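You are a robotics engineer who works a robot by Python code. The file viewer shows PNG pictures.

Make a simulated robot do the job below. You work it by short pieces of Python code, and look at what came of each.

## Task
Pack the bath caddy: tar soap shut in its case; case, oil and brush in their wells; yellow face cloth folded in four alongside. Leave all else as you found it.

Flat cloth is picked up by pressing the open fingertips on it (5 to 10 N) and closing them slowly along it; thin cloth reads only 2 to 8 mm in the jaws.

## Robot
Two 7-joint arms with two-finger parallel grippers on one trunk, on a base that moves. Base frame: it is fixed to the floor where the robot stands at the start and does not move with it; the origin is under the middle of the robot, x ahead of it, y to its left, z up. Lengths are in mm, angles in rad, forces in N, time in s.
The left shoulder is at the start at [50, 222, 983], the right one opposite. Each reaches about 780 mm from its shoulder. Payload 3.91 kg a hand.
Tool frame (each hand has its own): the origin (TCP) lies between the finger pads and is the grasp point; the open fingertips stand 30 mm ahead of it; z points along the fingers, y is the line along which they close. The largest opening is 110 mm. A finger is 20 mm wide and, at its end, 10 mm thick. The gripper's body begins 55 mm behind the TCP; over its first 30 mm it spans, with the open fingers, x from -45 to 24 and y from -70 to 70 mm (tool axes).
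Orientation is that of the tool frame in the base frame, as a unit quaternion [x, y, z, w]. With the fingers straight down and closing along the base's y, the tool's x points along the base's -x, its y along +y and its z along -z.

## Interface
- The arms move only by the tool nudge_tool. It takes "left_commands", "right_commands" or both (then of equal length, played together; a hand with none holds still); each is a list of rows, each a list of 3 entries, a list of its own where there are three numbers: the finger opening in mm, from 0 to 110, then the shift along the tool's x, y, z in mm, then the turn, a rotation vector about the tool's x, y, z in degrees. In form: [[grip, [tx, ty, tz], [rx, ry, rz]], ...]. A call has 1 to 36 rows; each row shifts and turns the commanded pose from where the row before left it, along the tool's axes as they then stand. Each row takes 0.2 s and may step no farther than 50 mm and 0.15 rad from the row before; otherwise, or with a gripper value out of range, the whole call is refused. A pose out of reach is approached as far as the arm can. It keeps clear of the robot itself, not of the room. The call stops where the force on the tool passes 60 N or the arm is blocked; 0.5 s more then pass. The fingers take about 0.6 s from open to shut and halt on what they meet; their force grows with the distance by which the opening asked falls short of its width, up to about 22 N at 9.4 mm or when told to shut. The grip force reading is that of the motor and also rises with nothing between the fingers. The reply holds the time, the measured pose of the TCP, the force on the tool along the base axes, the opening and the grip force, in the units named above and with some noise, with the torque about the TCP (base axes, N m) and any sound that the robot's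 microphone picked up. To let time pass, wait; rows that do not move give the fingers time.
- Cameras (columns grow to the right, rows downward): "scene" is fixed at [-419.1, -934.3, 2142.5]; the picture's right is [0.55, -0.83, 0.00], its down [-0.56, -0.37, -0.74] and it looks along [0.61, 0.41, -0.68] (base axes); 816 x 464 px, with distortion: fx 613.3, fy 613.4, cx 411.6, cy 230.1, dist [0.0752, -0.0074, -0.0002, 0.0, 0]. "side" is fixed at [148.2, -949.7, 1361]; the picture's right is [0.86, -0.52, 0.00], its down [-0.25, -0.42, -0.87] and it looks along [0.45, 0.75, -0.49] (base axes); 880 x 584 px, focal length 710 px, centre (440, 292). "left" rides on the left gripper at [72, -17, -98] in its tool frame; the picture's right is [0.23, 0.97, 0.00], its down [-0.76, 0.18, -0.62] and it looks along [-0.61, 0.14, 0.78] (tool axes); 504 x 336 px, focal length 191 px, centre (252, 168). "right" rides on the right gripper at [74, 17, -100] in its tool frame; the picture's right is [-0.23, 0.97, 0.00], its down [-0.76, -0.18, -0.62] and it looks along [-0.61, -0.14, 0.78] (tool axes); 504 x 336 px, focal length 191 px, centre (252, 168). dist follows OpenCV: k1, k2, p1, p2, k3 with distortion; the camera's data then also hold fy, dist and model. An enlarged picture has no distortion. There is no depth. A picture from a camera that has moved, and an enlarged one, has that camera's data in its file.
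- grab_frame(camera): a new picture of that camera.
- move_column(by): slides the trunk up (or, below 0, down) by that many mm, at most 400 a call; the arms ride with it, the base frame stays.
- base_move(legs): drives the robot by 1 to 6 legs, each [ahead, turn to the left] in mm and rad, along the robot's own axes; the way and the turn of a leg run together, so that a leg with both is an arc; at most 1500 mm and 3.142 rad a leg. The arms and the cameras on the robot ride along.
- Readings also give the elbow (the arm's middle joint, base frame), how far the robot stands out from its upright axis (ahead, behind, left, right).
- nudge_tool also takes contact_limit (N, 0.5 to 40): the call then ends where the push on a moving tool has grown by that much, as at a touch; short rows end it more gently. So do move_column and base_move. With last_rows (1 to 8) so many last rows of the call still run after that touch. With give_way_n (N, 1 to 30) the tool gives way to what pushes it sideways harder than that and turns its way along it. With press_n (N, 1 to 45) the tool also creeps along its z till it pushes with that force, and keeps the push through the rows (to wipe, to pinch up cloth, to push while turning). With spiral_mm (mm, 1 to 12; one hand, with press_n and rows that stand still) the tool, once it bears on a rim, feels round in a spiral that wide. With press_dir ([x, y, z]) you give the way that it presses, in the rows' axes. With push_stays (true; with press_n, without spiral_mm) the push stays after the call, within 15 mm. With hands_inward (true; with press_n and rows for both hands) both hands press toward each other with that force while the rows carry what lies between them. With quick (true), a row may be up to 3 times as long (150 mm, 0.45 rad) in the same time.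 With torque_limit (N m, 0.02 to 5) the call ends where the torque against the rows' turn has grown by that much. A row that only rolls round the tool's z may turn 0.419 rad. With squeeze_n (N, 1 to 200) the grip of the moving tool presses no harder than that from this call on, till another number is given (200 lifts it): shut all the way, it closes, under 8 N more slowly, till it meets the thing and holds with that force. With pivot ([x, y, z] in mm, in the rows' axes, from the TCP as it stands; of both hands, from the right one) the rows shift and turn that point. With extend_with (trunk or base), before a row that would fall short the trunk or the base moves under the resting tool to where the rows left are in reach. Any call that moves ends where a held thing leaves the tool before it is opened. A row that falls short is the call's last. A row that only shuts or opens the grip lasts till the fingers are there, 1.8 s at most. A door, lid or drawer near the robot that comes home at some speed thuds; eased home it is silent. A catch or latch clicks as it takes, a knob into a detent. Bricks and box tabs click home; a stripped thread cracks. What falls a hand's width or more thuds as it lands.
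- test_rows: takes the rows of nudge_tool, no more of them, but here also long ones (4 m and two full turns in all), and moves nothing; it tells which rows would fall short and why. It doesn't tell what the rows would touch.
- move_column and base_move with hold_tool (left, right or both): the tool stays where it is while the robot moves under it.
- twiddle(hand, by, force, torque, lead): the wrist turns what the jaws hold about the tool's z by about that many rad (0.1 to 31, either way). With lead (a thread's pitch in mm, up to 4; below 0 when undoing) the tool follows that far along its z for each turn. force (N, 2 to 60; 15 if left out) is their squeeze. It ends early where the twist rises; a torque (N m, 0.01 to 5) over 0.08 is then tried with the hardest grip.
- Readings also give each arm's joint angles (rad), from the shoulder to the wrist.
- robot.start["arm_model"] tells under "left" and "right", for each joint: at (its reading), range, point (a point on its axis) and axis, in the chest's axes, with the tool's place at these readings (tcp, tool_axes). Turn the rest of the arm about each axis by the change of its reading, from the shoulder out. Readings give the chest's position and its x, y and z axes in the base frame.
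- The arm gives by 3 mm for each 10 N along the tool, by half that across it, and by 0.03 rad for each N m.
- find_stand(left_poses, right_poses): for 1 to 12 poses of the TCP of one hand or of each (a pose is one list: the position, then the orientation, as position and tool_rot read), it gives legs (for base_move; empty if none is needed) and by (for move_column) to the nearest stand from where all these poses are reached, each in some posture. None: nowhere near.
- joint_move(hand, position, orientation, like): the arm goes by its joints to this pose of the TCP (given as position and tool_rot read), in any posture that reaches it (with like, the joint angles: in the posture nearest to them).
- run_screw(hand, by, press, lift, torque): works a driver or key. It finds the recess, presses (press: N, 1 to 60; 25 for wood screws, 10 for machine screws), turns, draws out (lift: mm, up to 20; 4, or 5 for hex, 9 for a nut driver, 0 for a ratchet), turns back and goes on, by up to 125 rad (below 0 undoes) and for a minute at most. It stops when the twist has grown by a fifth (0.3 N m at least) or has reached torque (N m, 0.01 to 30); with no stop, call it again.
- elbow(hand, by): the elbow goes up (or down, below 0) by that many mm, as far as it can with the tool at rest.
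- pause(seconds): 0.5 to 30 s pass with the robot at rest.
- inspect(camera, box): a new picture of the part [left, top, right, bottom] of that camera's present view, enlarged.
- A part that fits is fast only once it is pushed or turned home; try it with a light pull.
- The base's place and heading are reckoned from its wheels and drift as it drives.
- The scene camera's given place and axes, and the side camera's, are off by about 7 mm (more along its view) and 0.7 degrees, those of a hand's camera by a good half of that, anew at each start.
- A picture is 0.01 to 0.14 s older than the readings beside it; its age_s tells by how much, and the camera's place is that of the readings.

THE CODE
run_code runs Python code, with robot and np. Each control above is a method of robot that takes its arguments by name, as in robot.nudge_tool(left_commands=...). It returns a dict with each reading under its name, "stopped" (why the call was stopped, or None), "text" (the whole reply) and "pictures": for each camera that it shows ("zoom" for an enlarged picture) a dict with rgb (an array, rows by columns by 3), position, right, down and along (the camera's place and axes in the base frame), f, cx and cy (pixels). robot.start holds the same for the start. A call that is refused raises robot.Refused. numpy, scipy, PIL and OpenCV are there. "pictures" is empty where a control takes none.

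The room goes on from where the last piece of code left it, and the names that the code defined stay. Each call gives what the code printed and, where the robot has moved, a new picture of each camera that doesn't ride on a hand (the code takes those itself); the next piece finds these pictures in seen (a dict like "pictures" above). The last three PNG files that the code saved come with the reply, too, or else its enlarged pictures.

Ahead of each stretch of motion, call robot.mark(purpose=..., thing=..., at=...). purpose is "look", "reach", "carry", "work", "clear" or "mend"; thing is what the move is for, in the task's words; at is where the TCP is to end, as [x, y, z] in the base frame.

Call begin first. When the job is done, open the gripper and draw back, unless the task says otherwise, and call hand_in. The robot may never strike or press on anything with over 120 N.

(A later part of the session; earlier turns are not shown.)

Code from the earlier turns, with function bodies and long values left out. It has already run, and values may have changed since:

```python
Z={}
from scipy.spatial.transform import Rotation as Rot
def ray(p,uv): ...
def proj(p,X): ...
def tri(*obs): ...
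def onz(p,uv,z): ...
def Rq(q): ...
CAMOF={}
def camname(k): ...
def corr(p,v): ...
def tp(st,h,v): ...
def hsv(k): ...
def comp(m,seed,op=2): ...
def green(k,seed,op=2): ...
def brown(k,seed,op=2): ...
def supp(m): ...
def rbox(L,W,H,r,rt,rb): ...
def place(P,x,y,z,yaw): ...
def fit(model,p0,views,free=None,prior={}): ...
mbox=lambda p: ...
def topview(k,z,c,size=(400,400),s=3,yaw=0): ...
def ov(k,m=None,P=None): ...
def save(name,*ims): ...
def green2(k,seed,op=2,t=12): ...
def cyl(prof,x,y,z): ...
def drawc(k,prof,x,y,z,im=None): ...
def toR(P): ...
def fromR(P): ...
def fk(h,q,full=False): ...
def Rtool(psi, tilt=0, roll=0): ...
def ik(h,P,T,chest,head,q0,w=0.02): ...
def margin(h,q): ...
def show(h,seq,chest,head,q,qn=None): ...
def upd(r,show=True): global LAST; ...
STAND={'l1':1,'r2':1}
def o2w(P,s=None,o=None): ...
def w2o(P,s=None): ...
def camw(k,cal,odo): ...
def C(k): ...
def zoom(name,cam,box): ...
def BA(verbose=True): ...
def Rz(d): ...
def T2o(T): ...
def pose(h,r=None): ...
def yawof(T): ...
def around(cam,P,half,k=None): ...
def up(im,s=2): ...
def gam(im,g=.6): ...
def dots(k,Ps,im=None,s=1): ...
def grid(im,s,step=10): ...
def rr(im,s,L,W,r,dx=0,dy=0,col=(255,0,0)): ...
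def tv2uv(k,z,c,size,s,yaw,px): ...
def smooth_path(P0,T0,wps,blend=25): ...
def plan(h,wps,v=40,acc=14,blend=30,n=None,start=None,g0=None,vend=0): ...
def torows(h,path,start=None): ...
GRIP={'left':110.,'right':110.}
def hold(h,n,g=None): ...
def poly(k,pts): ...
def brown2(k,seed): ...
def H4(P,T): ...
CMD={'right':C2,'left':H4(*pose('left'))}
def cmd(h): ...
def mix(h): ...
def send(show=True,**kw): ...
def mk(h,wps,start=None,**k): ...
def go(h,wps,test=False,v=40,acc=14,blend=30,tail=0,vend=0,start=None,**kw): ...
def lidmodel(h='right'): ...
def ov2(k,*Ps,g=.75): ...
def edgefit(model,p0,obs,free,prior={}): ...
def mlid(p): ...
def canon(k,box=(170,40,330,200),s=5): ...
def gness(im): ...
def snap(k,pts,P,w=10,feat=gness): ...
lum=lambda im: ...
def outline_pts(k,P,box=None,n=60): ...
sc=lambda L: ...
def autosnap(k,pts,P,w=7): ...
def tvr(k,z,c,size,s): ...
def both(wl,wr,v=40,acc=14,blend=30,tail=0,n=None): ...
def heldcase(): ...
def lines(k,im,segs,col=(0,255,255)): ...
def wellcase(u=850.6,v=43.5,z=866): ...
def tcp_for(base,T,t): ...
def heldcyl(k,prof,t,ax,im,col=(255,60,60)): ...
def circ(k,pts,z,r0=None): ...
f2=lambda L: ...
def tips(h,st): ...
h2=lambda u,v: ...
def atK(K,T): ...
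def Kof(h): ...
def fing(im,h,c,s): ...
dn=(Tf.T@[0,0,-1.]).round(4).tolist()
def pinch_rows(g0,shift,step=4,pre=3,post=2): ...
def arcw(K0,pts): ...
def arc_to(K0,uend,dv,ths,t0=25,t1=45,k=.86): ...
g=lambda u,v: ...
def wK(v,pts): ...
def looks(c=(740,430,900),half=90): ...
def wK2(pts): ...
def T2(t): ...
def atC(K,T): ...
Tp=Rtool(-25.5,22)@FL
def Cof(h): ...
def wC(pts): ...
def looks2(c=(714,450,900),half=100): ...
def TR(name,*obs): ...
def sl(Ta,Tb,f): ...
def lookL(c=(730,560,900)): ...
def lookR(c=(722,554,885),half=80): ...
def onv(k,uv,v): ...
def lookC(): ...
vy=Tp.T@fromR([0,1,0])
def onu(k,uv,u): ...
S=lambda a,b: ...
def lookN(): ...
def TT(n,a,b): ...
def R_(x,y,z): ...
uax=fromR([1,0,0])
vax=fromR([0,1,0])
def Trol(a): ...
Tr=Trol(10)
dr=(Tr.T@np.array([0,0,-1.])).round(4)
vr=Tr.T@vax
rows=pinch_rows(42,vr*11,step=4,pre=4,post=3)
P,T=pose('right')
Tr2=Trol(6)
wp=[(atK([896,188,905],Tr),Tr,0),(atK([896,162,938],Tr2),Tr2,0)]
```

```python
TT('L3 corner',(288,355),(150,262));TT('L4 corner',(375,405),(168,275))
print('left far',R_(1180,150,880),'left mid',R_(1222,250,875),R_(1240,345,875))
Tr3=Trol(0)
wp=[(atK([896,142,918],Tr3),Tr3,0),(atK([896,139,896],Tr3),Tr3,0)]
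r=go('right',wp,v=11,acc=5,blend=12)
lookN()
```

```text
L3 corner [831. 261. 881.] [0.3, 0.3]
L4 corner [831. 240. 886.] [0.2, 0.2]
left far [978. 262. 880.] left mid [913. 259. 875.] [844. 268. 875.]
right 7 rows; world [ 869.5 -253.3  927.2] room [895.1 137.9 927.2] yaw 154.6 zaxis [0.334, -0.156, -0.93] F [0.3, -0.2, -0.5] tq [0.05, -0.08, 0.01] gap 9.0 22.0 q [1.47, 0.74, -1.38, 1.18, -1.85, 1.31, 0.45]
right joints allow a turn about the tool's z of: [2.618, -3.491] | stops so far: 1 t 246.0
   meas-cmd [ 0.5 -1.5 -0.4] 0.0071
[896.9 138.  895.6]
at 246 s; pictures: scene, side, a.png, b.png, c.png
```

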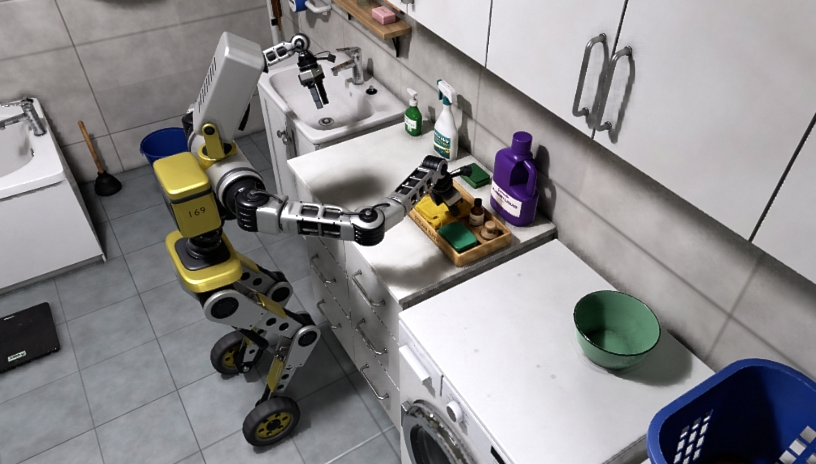

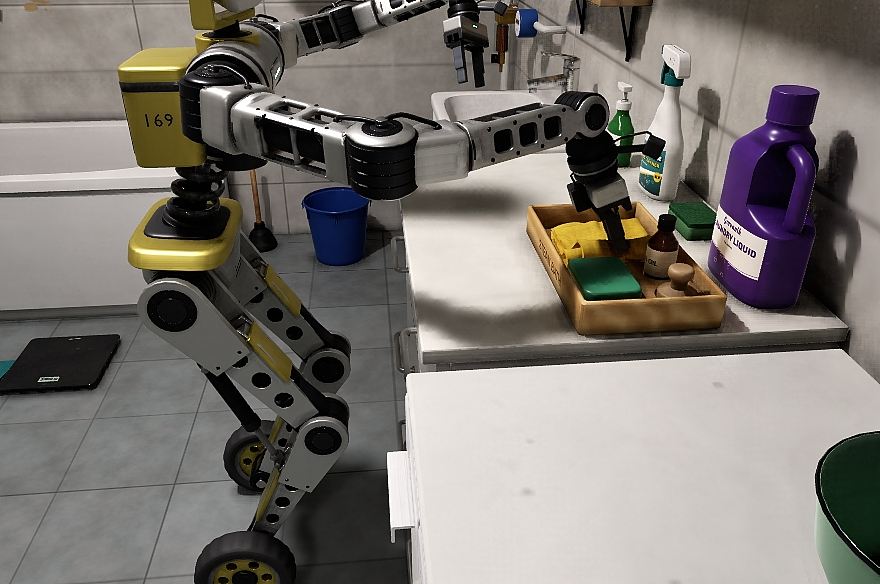

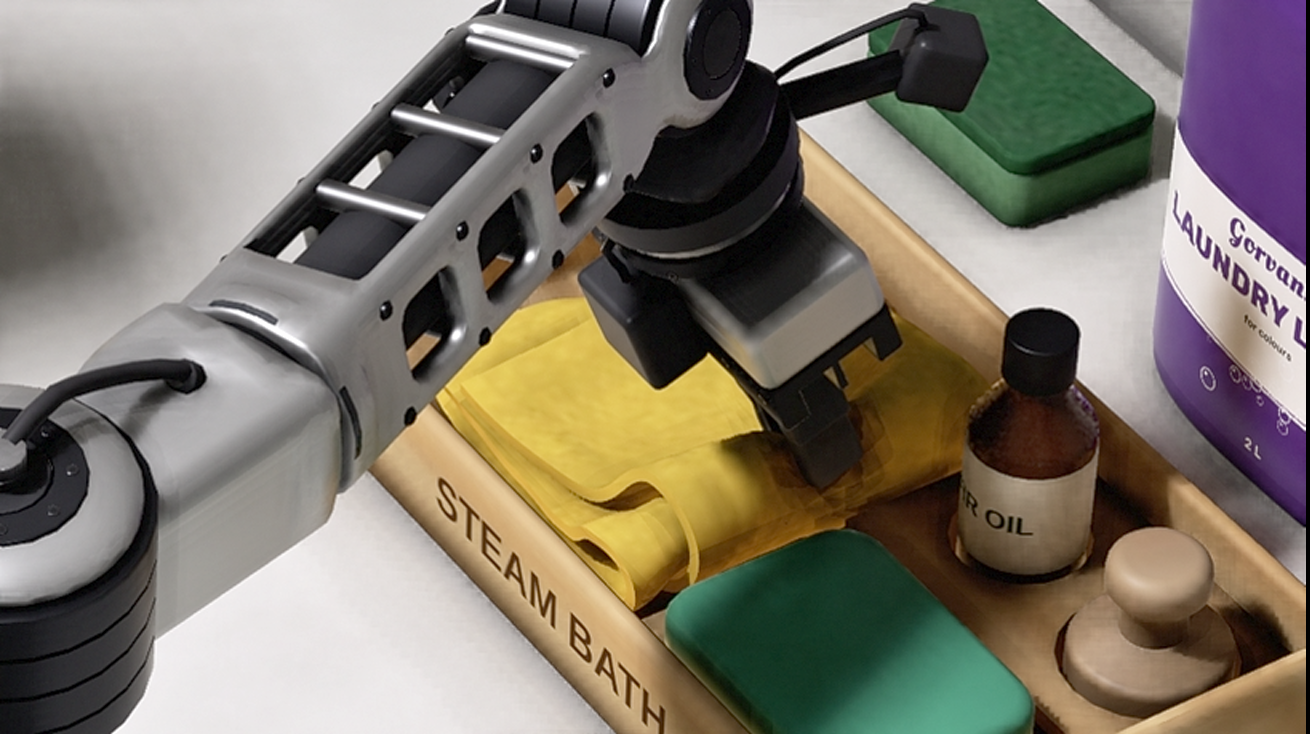

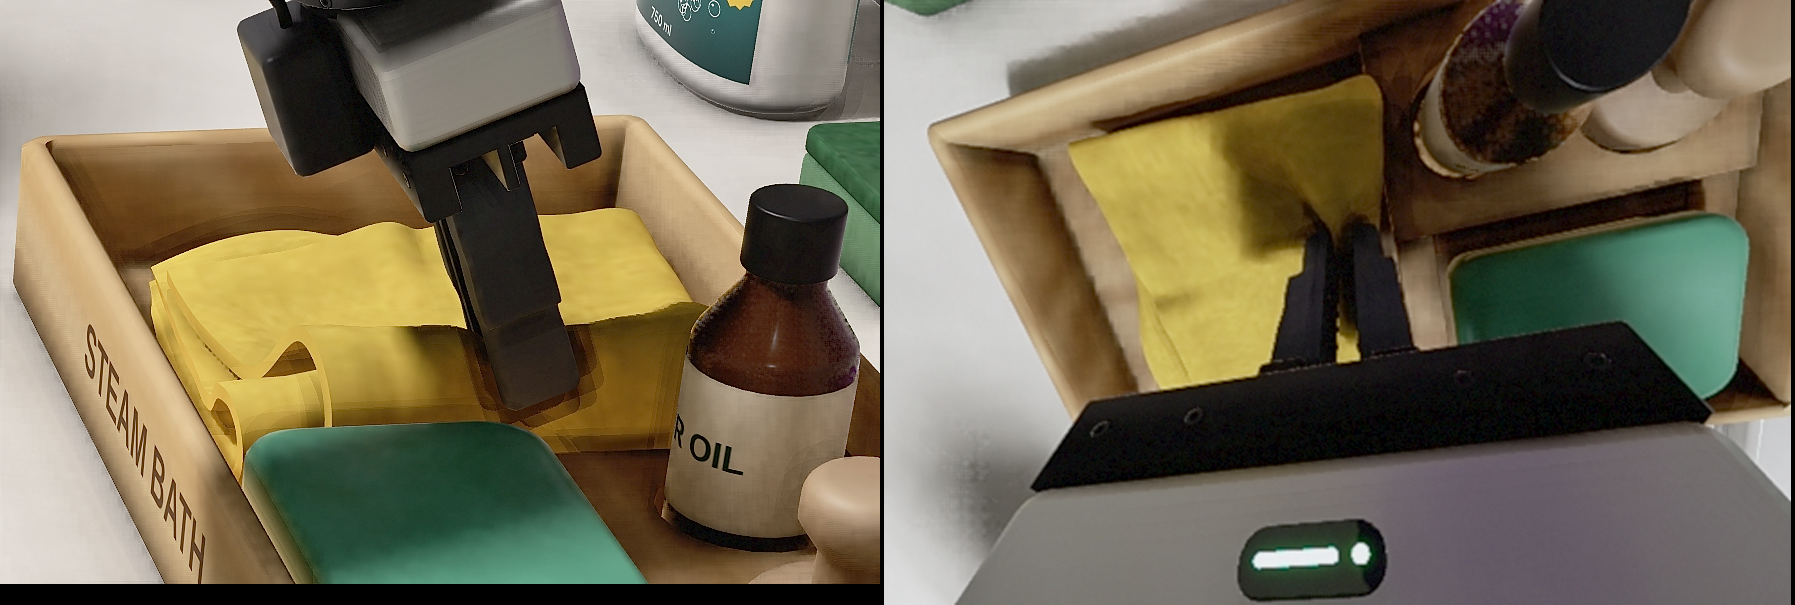

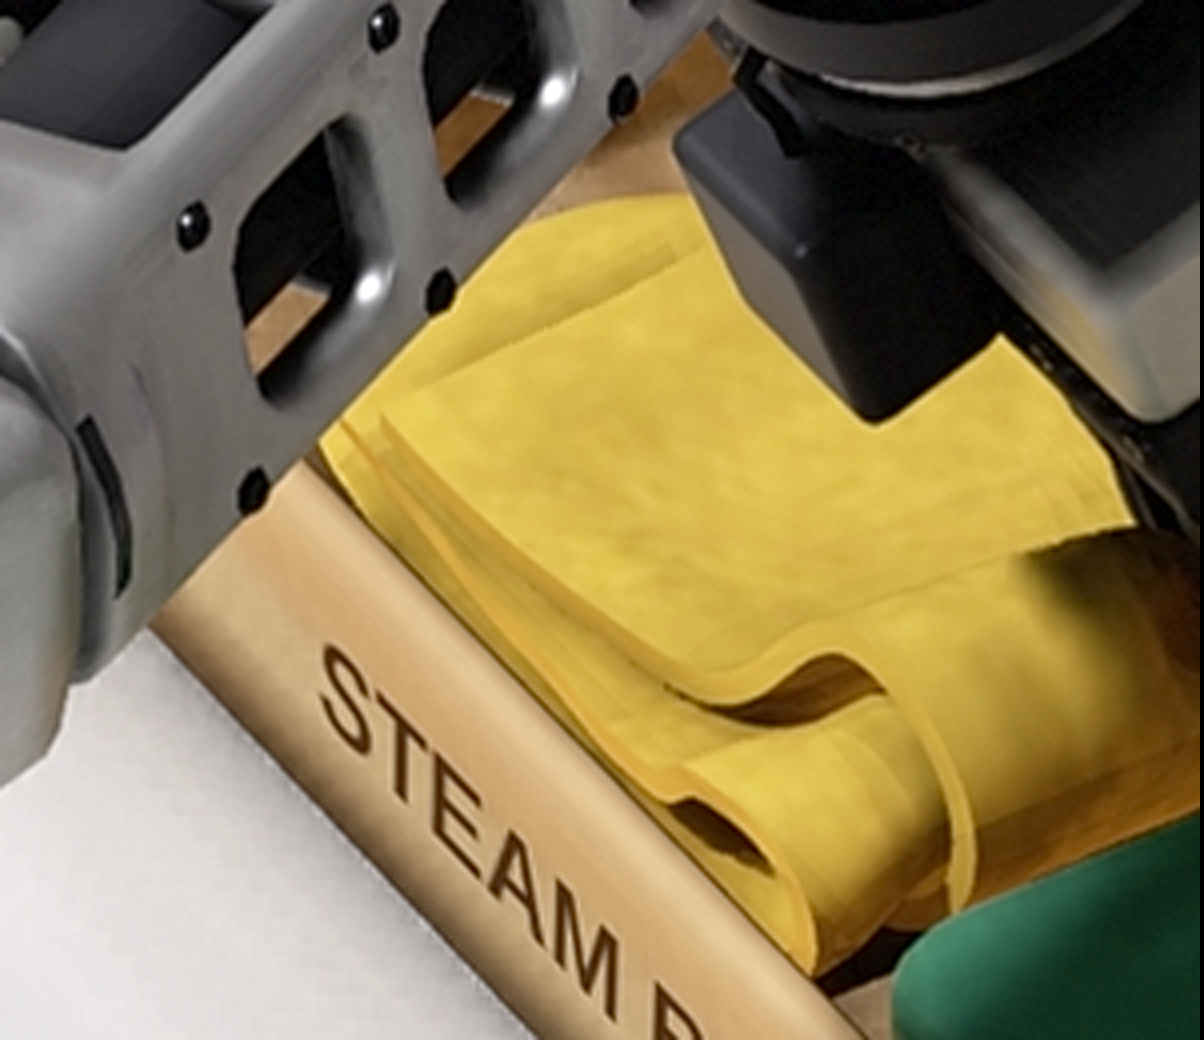

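```python
r=go('right',[(atK([896,152,884],Tp),Tp,0)],v=7,acc=4)
robot.mark(purpose='clear',thing='yellow face cloth',at=w2o(atK([893,165,950],Tp)).tolist())
GRIP['right']=26.0
rows=[[16,[0,0,0],[0,0,0]],[26,[0,0,0],[0,0,0]]]+mk('right',wK2([(896,153,912,22,44),(893,165,950,22,44)]),v=16,acc=6,blend=12)
r=send(right_commands=rows)
lookN()
```

```text
right 4 rows; world [ 875.2 -241.5  917. ] room [895.3 151.  917. ] yaw 154.6 zaxis [0.335, -0.159, -0.929] F [-1.1, -2.5, 2.9] tq [-0.04, -0.01, 0.01] gap 9.0 21.6 q [1.45, 0.72, -1.39, 1.19, -1.87, 1.29, 0.48]
right joints allow a turn about the tool's z of: [2.618, -3.491] | stops so far: 1 t 247.1
   meas-cmd [ 0.7 -1.5  1.4] 0.0045
right 9 rows; world [ 879.1 -227.5  982.4] room [892.9 165.3 982.4] yaw 154.6 zaxis [0.335, -0.159, -0.929] F [1.2, 0.4, 0.8] tq [0.0, 0.02, 0.0] gap 44.2 0.2 q [1.56, 0.7, -1.36, 1.21, -1.84, 1.43, 0.5]
right joints allow a turn about the tool's z of: [2.443, -3.491] | stops so far: 1 t 254.5
   meas-cmd [ 1.8 -0.5  0.8] 0.0045
[894.7 165.3 950.8]
at 255 s; pictures: scene, side, a.png, b.png, c.png
```

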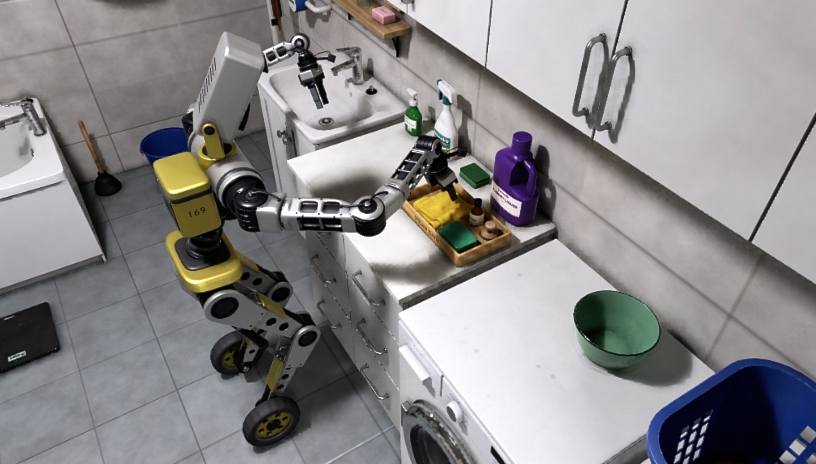

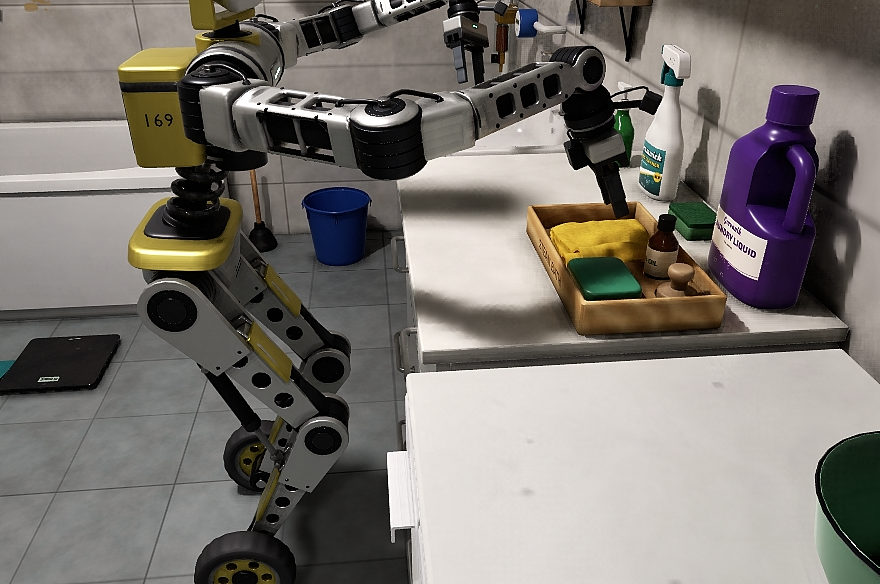

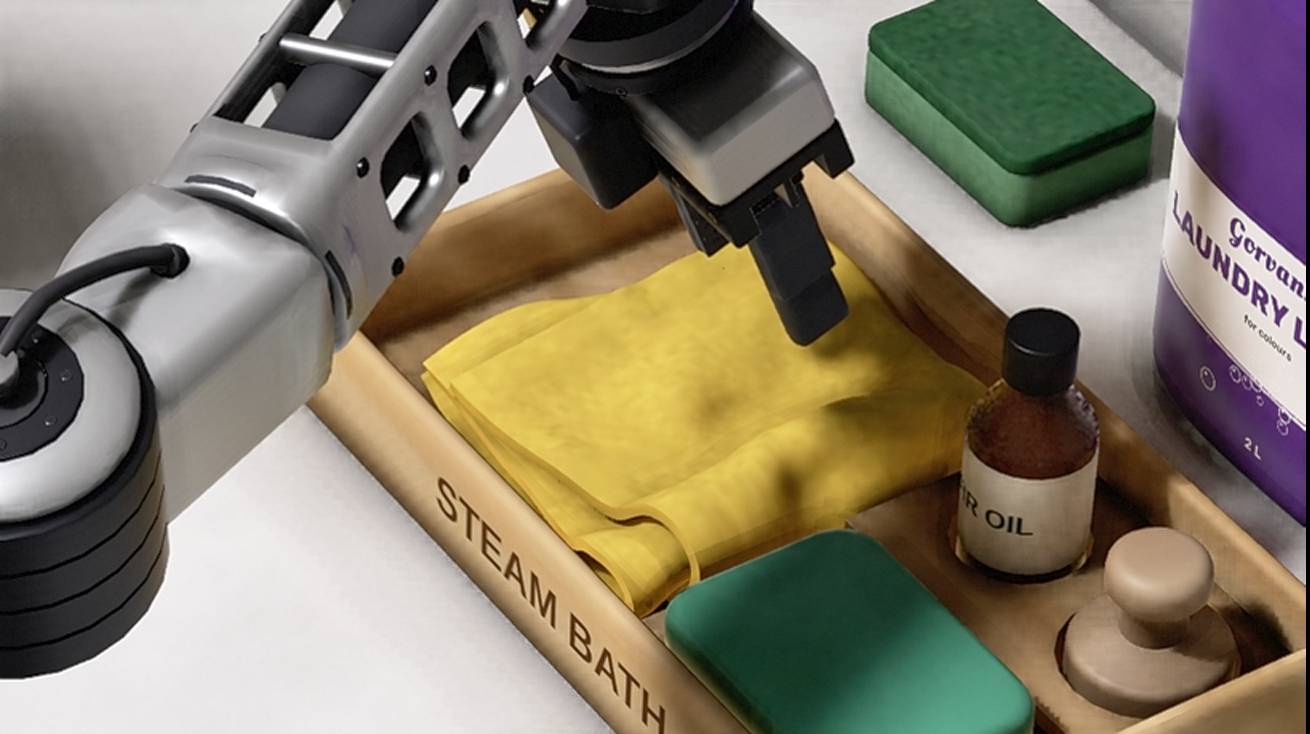

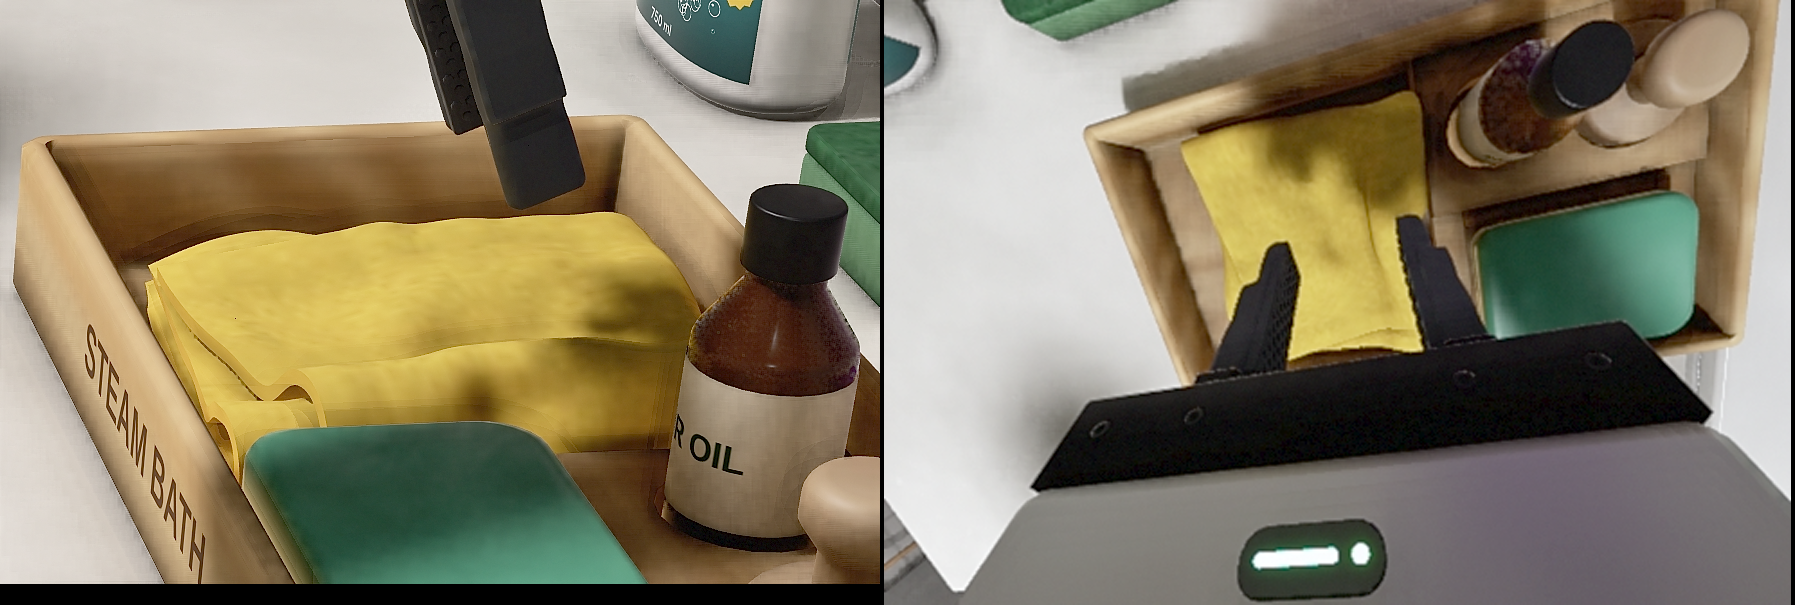

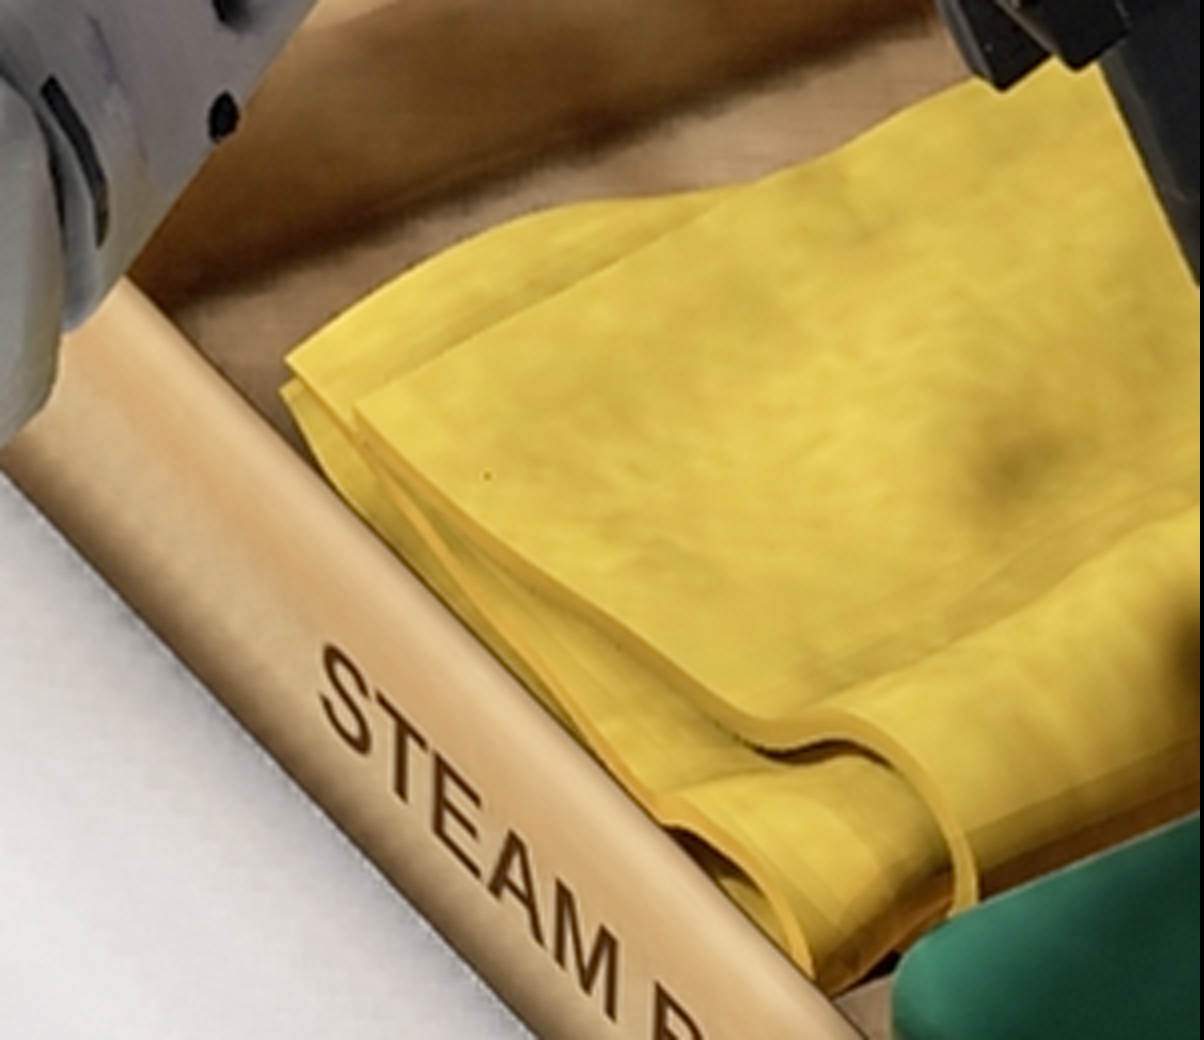

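```python
TT('L3 corner',(286,358),(148,265));TT('L2 corner',(280,390),(146,284));TT('L4 corner',(355,407),(156,275));TT('L4 bulb near',(835,712),(302,368));TT('L3 bulb near',(672,795),(220,402))
TR('far-left corner',('d39',622,213,1),('r35',1183-884,143,1.8))
for v in (130,138,146): print('bulb top far',onv('d39',(590,338),v).round(0),'mid',onv('d39',(450,345),v).round(0))
for z in (885,895): print('spine',R_(1418,98,z),R_(1426,200,z),R_(1425,345,z))
print('insert top edge',R_(1413,62,884),R_(1430,215,884))
t=tvr('r35',882,(896,160),(330,230),3);save('a.png',grid(gam(t,.7),3,10))
```

```text
L3 corner [830. 261. 880.] [0.0, 0.0]
L2 corner [831. 263. 873.] [0.1, 0.1]
L4 corner [828. 241. 886.] [0.6, 0.6]
L4 bulb near [842. 144. 900.] [1.6, 1.6]
L3 bulb near [824. 154. 886.] [1.1, 1.1]
far-left corner [973.4 249.3 895.4] [2.7, 2.7]
bulb top far [918. 130. 912.] mid [879. 130. 912.]
bulb top far [921. 138. 909.] mid [882. 138. 908.]
bulb top far [924. 146. 905.] mid [885. 146. 904.]
spine [968. 115. 885.] [914. 118. 885.] [822. 133. 885.]
spine [966. 116. 895.] [915. 120. 895.] [827. 134. 895.]
insert top edge [986. 114. 884.] [905. 117. 884.]
at 255 s; pictures: a.png
```

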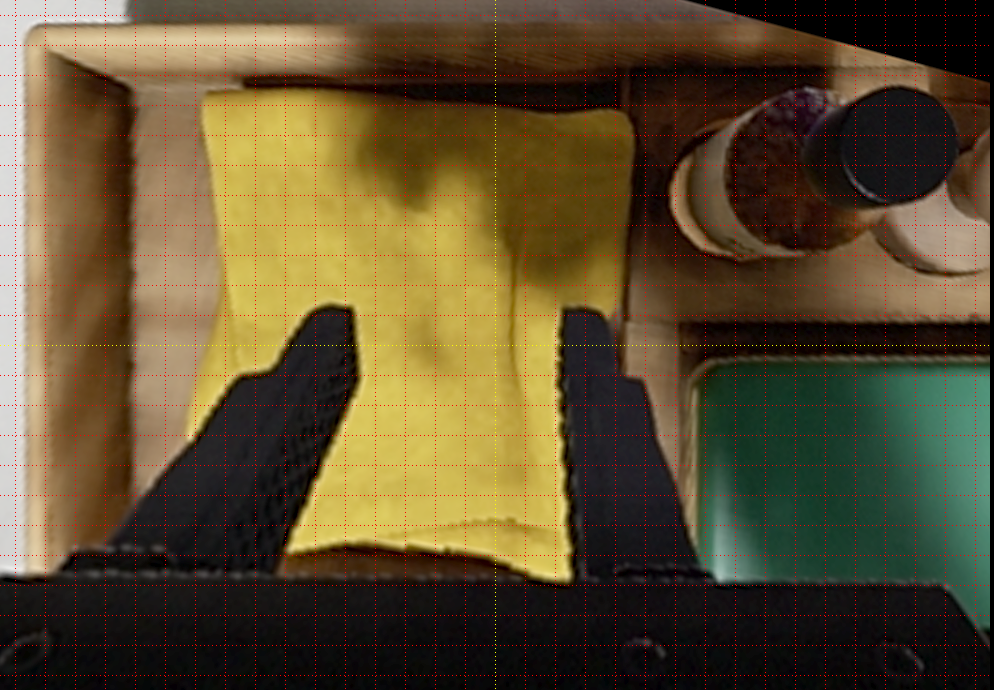

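```python
robot.mark(purpose='mend',thing='smooth the yellow face cloth flat in the caddy',at=w2o(atK([899,198,877],Tp)).tolist())
r=go('right',wK2([(899,183,912,22,4),(899,184,883,22,4)]),v=14,acc=6,blend=10)
rows=[[4,[0,0,0],[0,0,0]] for _ in range(3)]+[[4,(vy*s).tolist(),[0,0,0]] for s in (2,4,5,3,2)]
r=send(right_commands=rows,press_n=3,press_dir=dn)
print(Kof('right'))
P,T=pose('right');CMD['right']=H4(P-np.array([0,0,1.2]),T)
lookN()
```

```text
right 8 rows; world [ 891.7 -213.2  915. ] room [898.3 183.6 915. ] yaw 154.7 zaxis [0.335, -0.158, -0.929] F [0.6, 0.1, 0.5] tq [0.02, 0.0, -0.01] gap 4.4 0.1 q [1.45, 0.66, -1.39, 1.2, -1.9, 1.3, 0.55]
right joints allow a turn about the tool's z of: [2.443, -3.491] | stops so far: 1 t 256.5
   meas-cmd [ 0.9 -0.9  0.4] 0.0053
right 8 rows; world [ 896.5 -199.5  911.5] room [896.8 198.1 911.5] yaw 154.5 zaxis [0.334, -0.164, -0.928] F [-2.1, -2.2, 2.2] tq [-0.1, 0.08, 0.02] gap 4.0 0.1 q [1.44, 0.63, -1.4, 1.2, -1.91, 1.31, 0.59]
right joints allow a turn about the tool's z of: [2.443, -3.491] | stops so far: 1 t 258.7
[898.7 197.9 879.9]
[898.7 197.9 879.9]
at 259 s; pictures: scene, side, a.png, b.png, c.png
```

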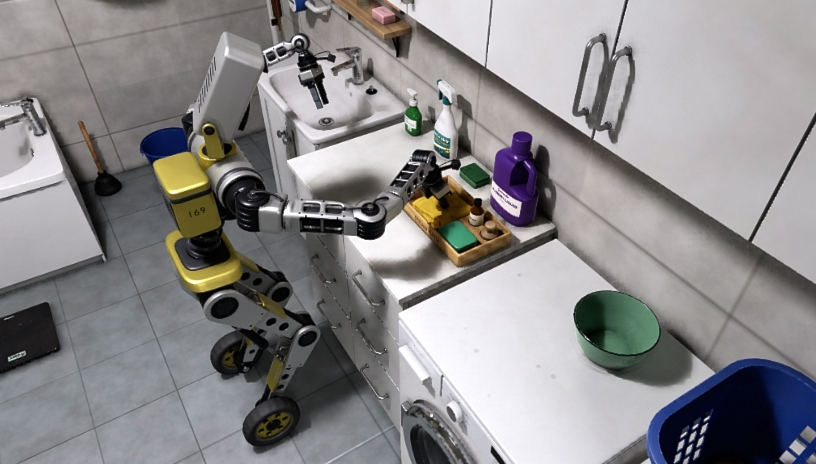

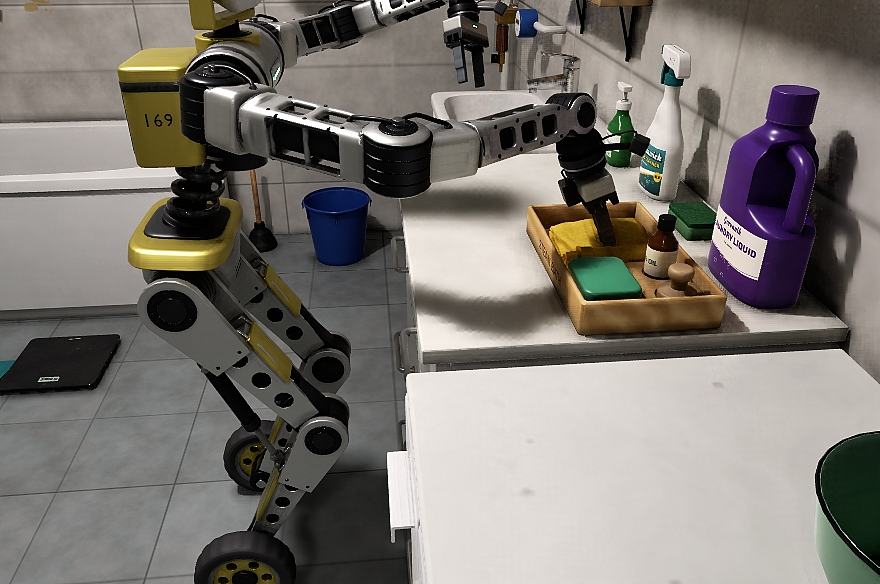

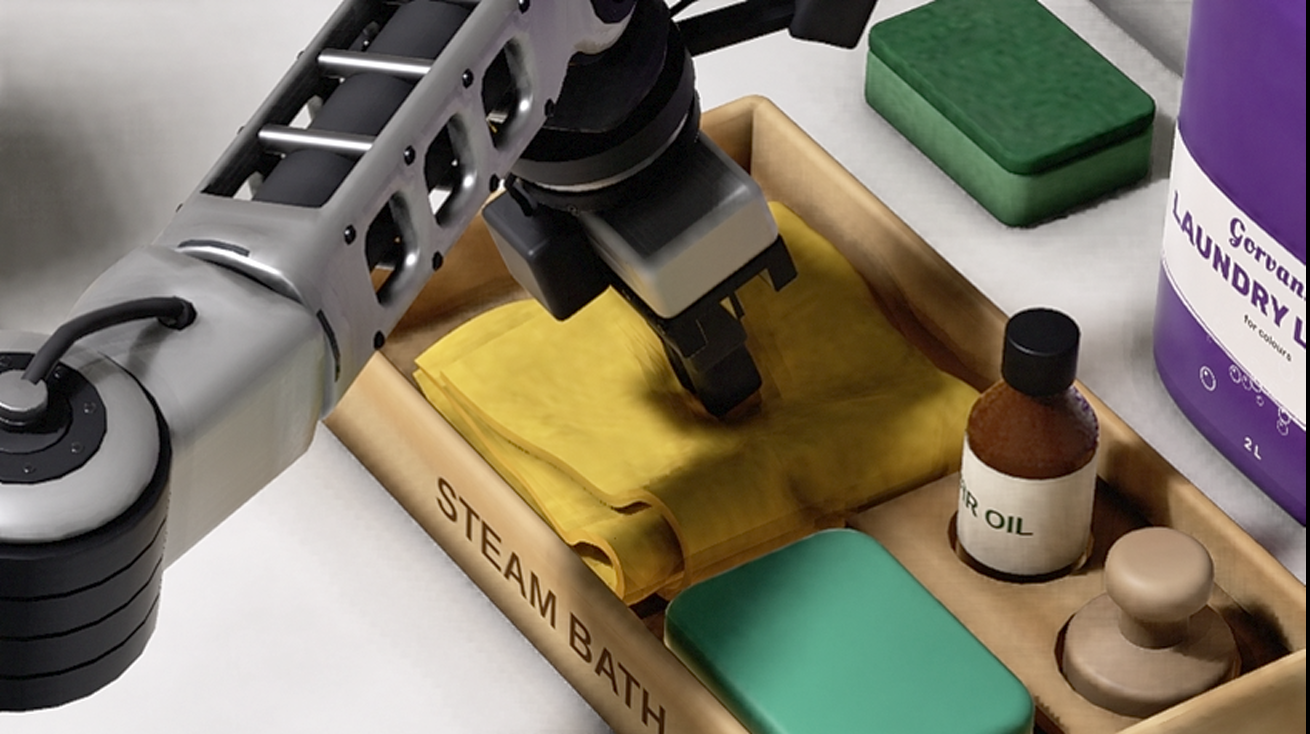

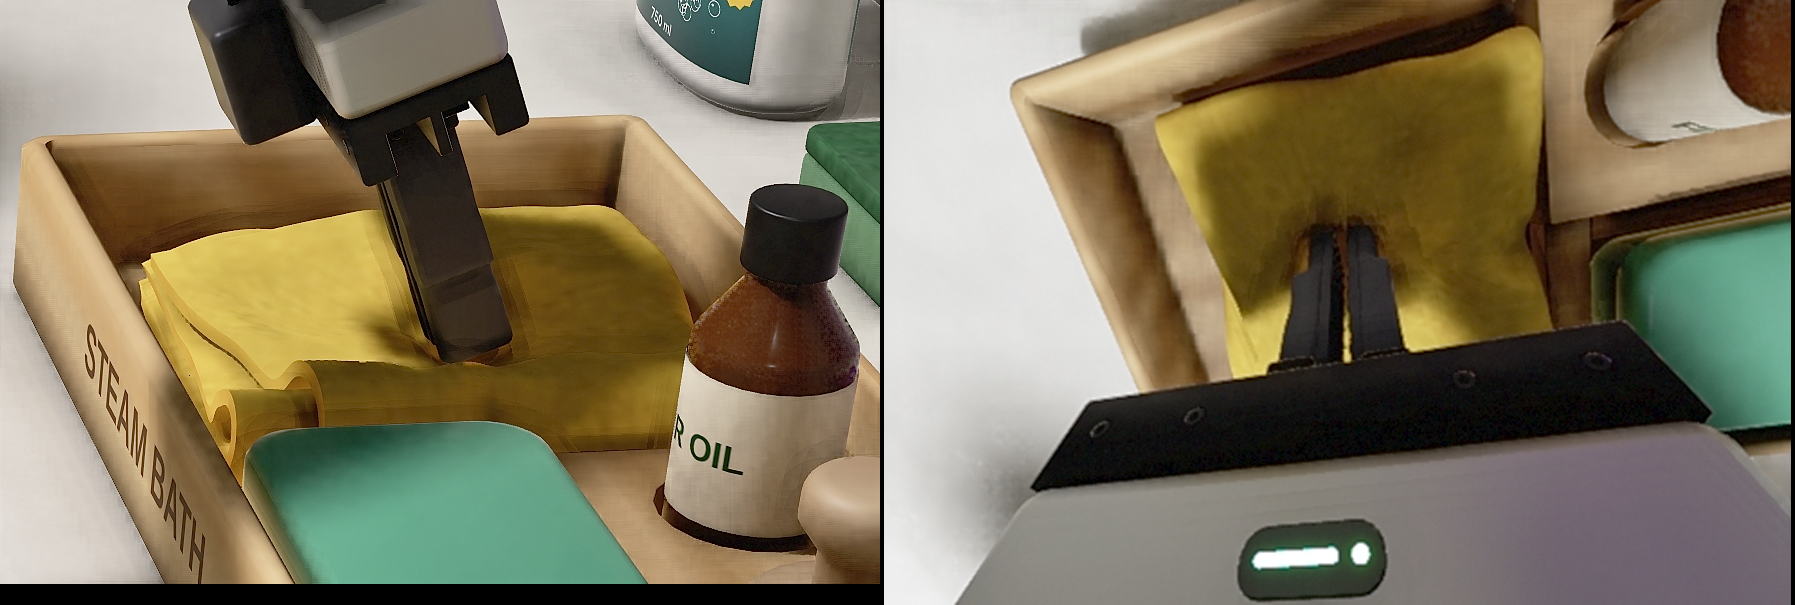

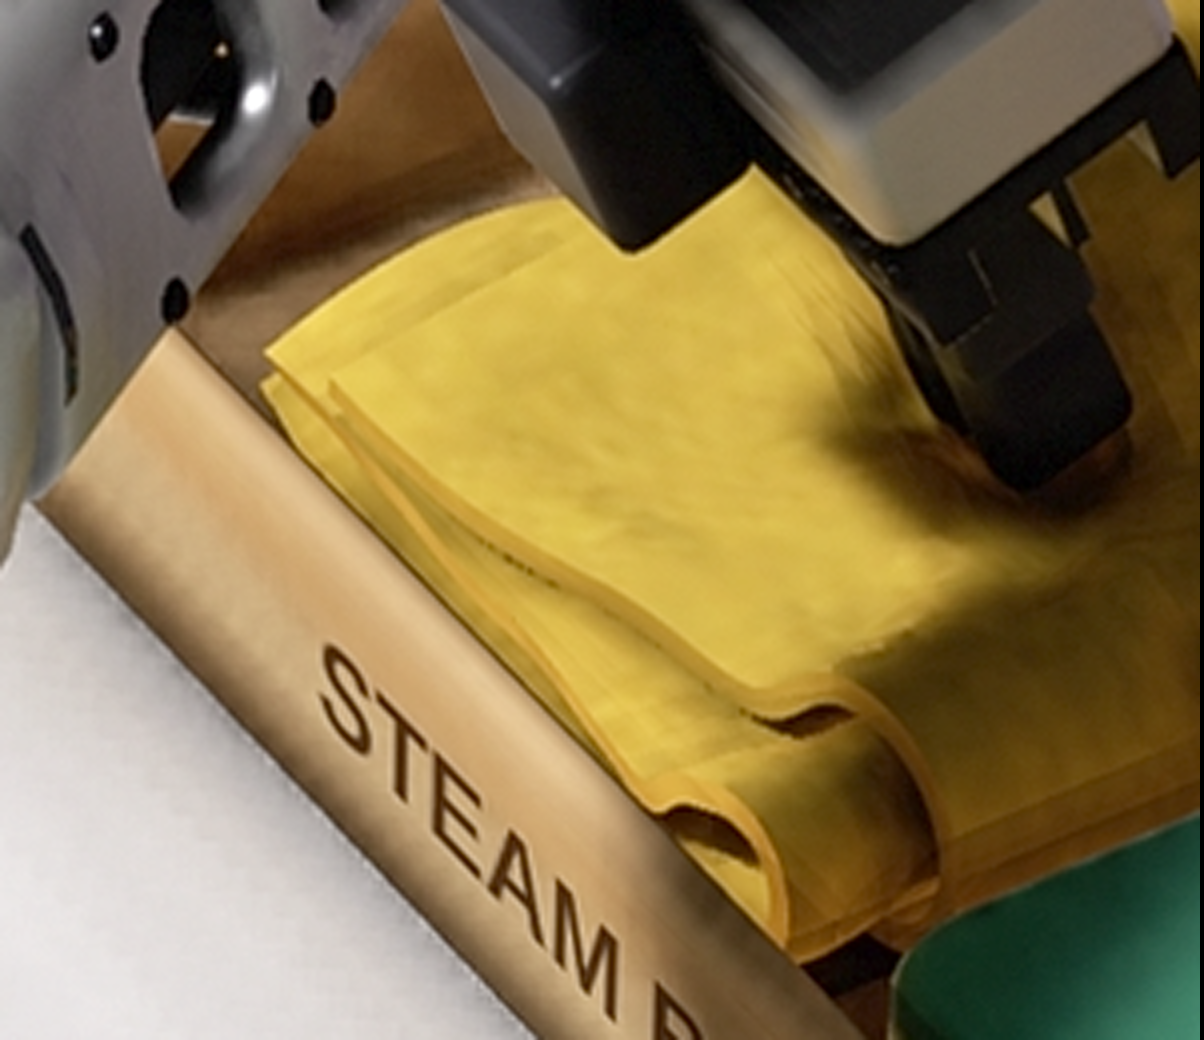

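```python
wp=wK2([(897,198,965,22,40),(715,170,1015,15,80)])
rows=go('right',wp,test=True,v=34,acc=8,blend=35)
robot.mark(purpose='clear',thing='bath caddy',at=w2o(wp[-1][0]).tolist())
r=send(right_commands=rows)
around('scene',fromR([896,150,890]),115,'s50');around('side',fromR([896,130,900]),115,'d50')
Z['r35']=robot.grab_frame(camera='right')['pictures']['right'];STAND['r35']=2;CAMOF['r35']='right'
save('a.png',up(gam(Z['s50']['rgb'],.8),1.7));save('b.png',up(gam(Z['d50']['rgb'],.75),1.5));save('c.png',up(gam(Z['r35']['rgb'],.8),2))
```

```text
12 every row is in reach
right 12 rows; world [ 722.1 -149.  1048.4] room [ 717.4  170.1 1048.4] yaw 154.5 zaxis [0.234, -0.107, -0.966] F [0.4, -0.1, -0.4] tq [0.03, -0.01, -0.01] gap 79.7 0.1 q [1.64, 1.05, -1.22, 1.9, -1.6, 1.78, 0.84]
right joints allow a turn about the tool's z of: [2.094, -3.84] | stops so far: 1 t 261.6
   meas-cmd [ 0.5 -0.1  1.8] 0.0047
at 262 s; pictures: scene, side, a.png, b.png, c.png
```

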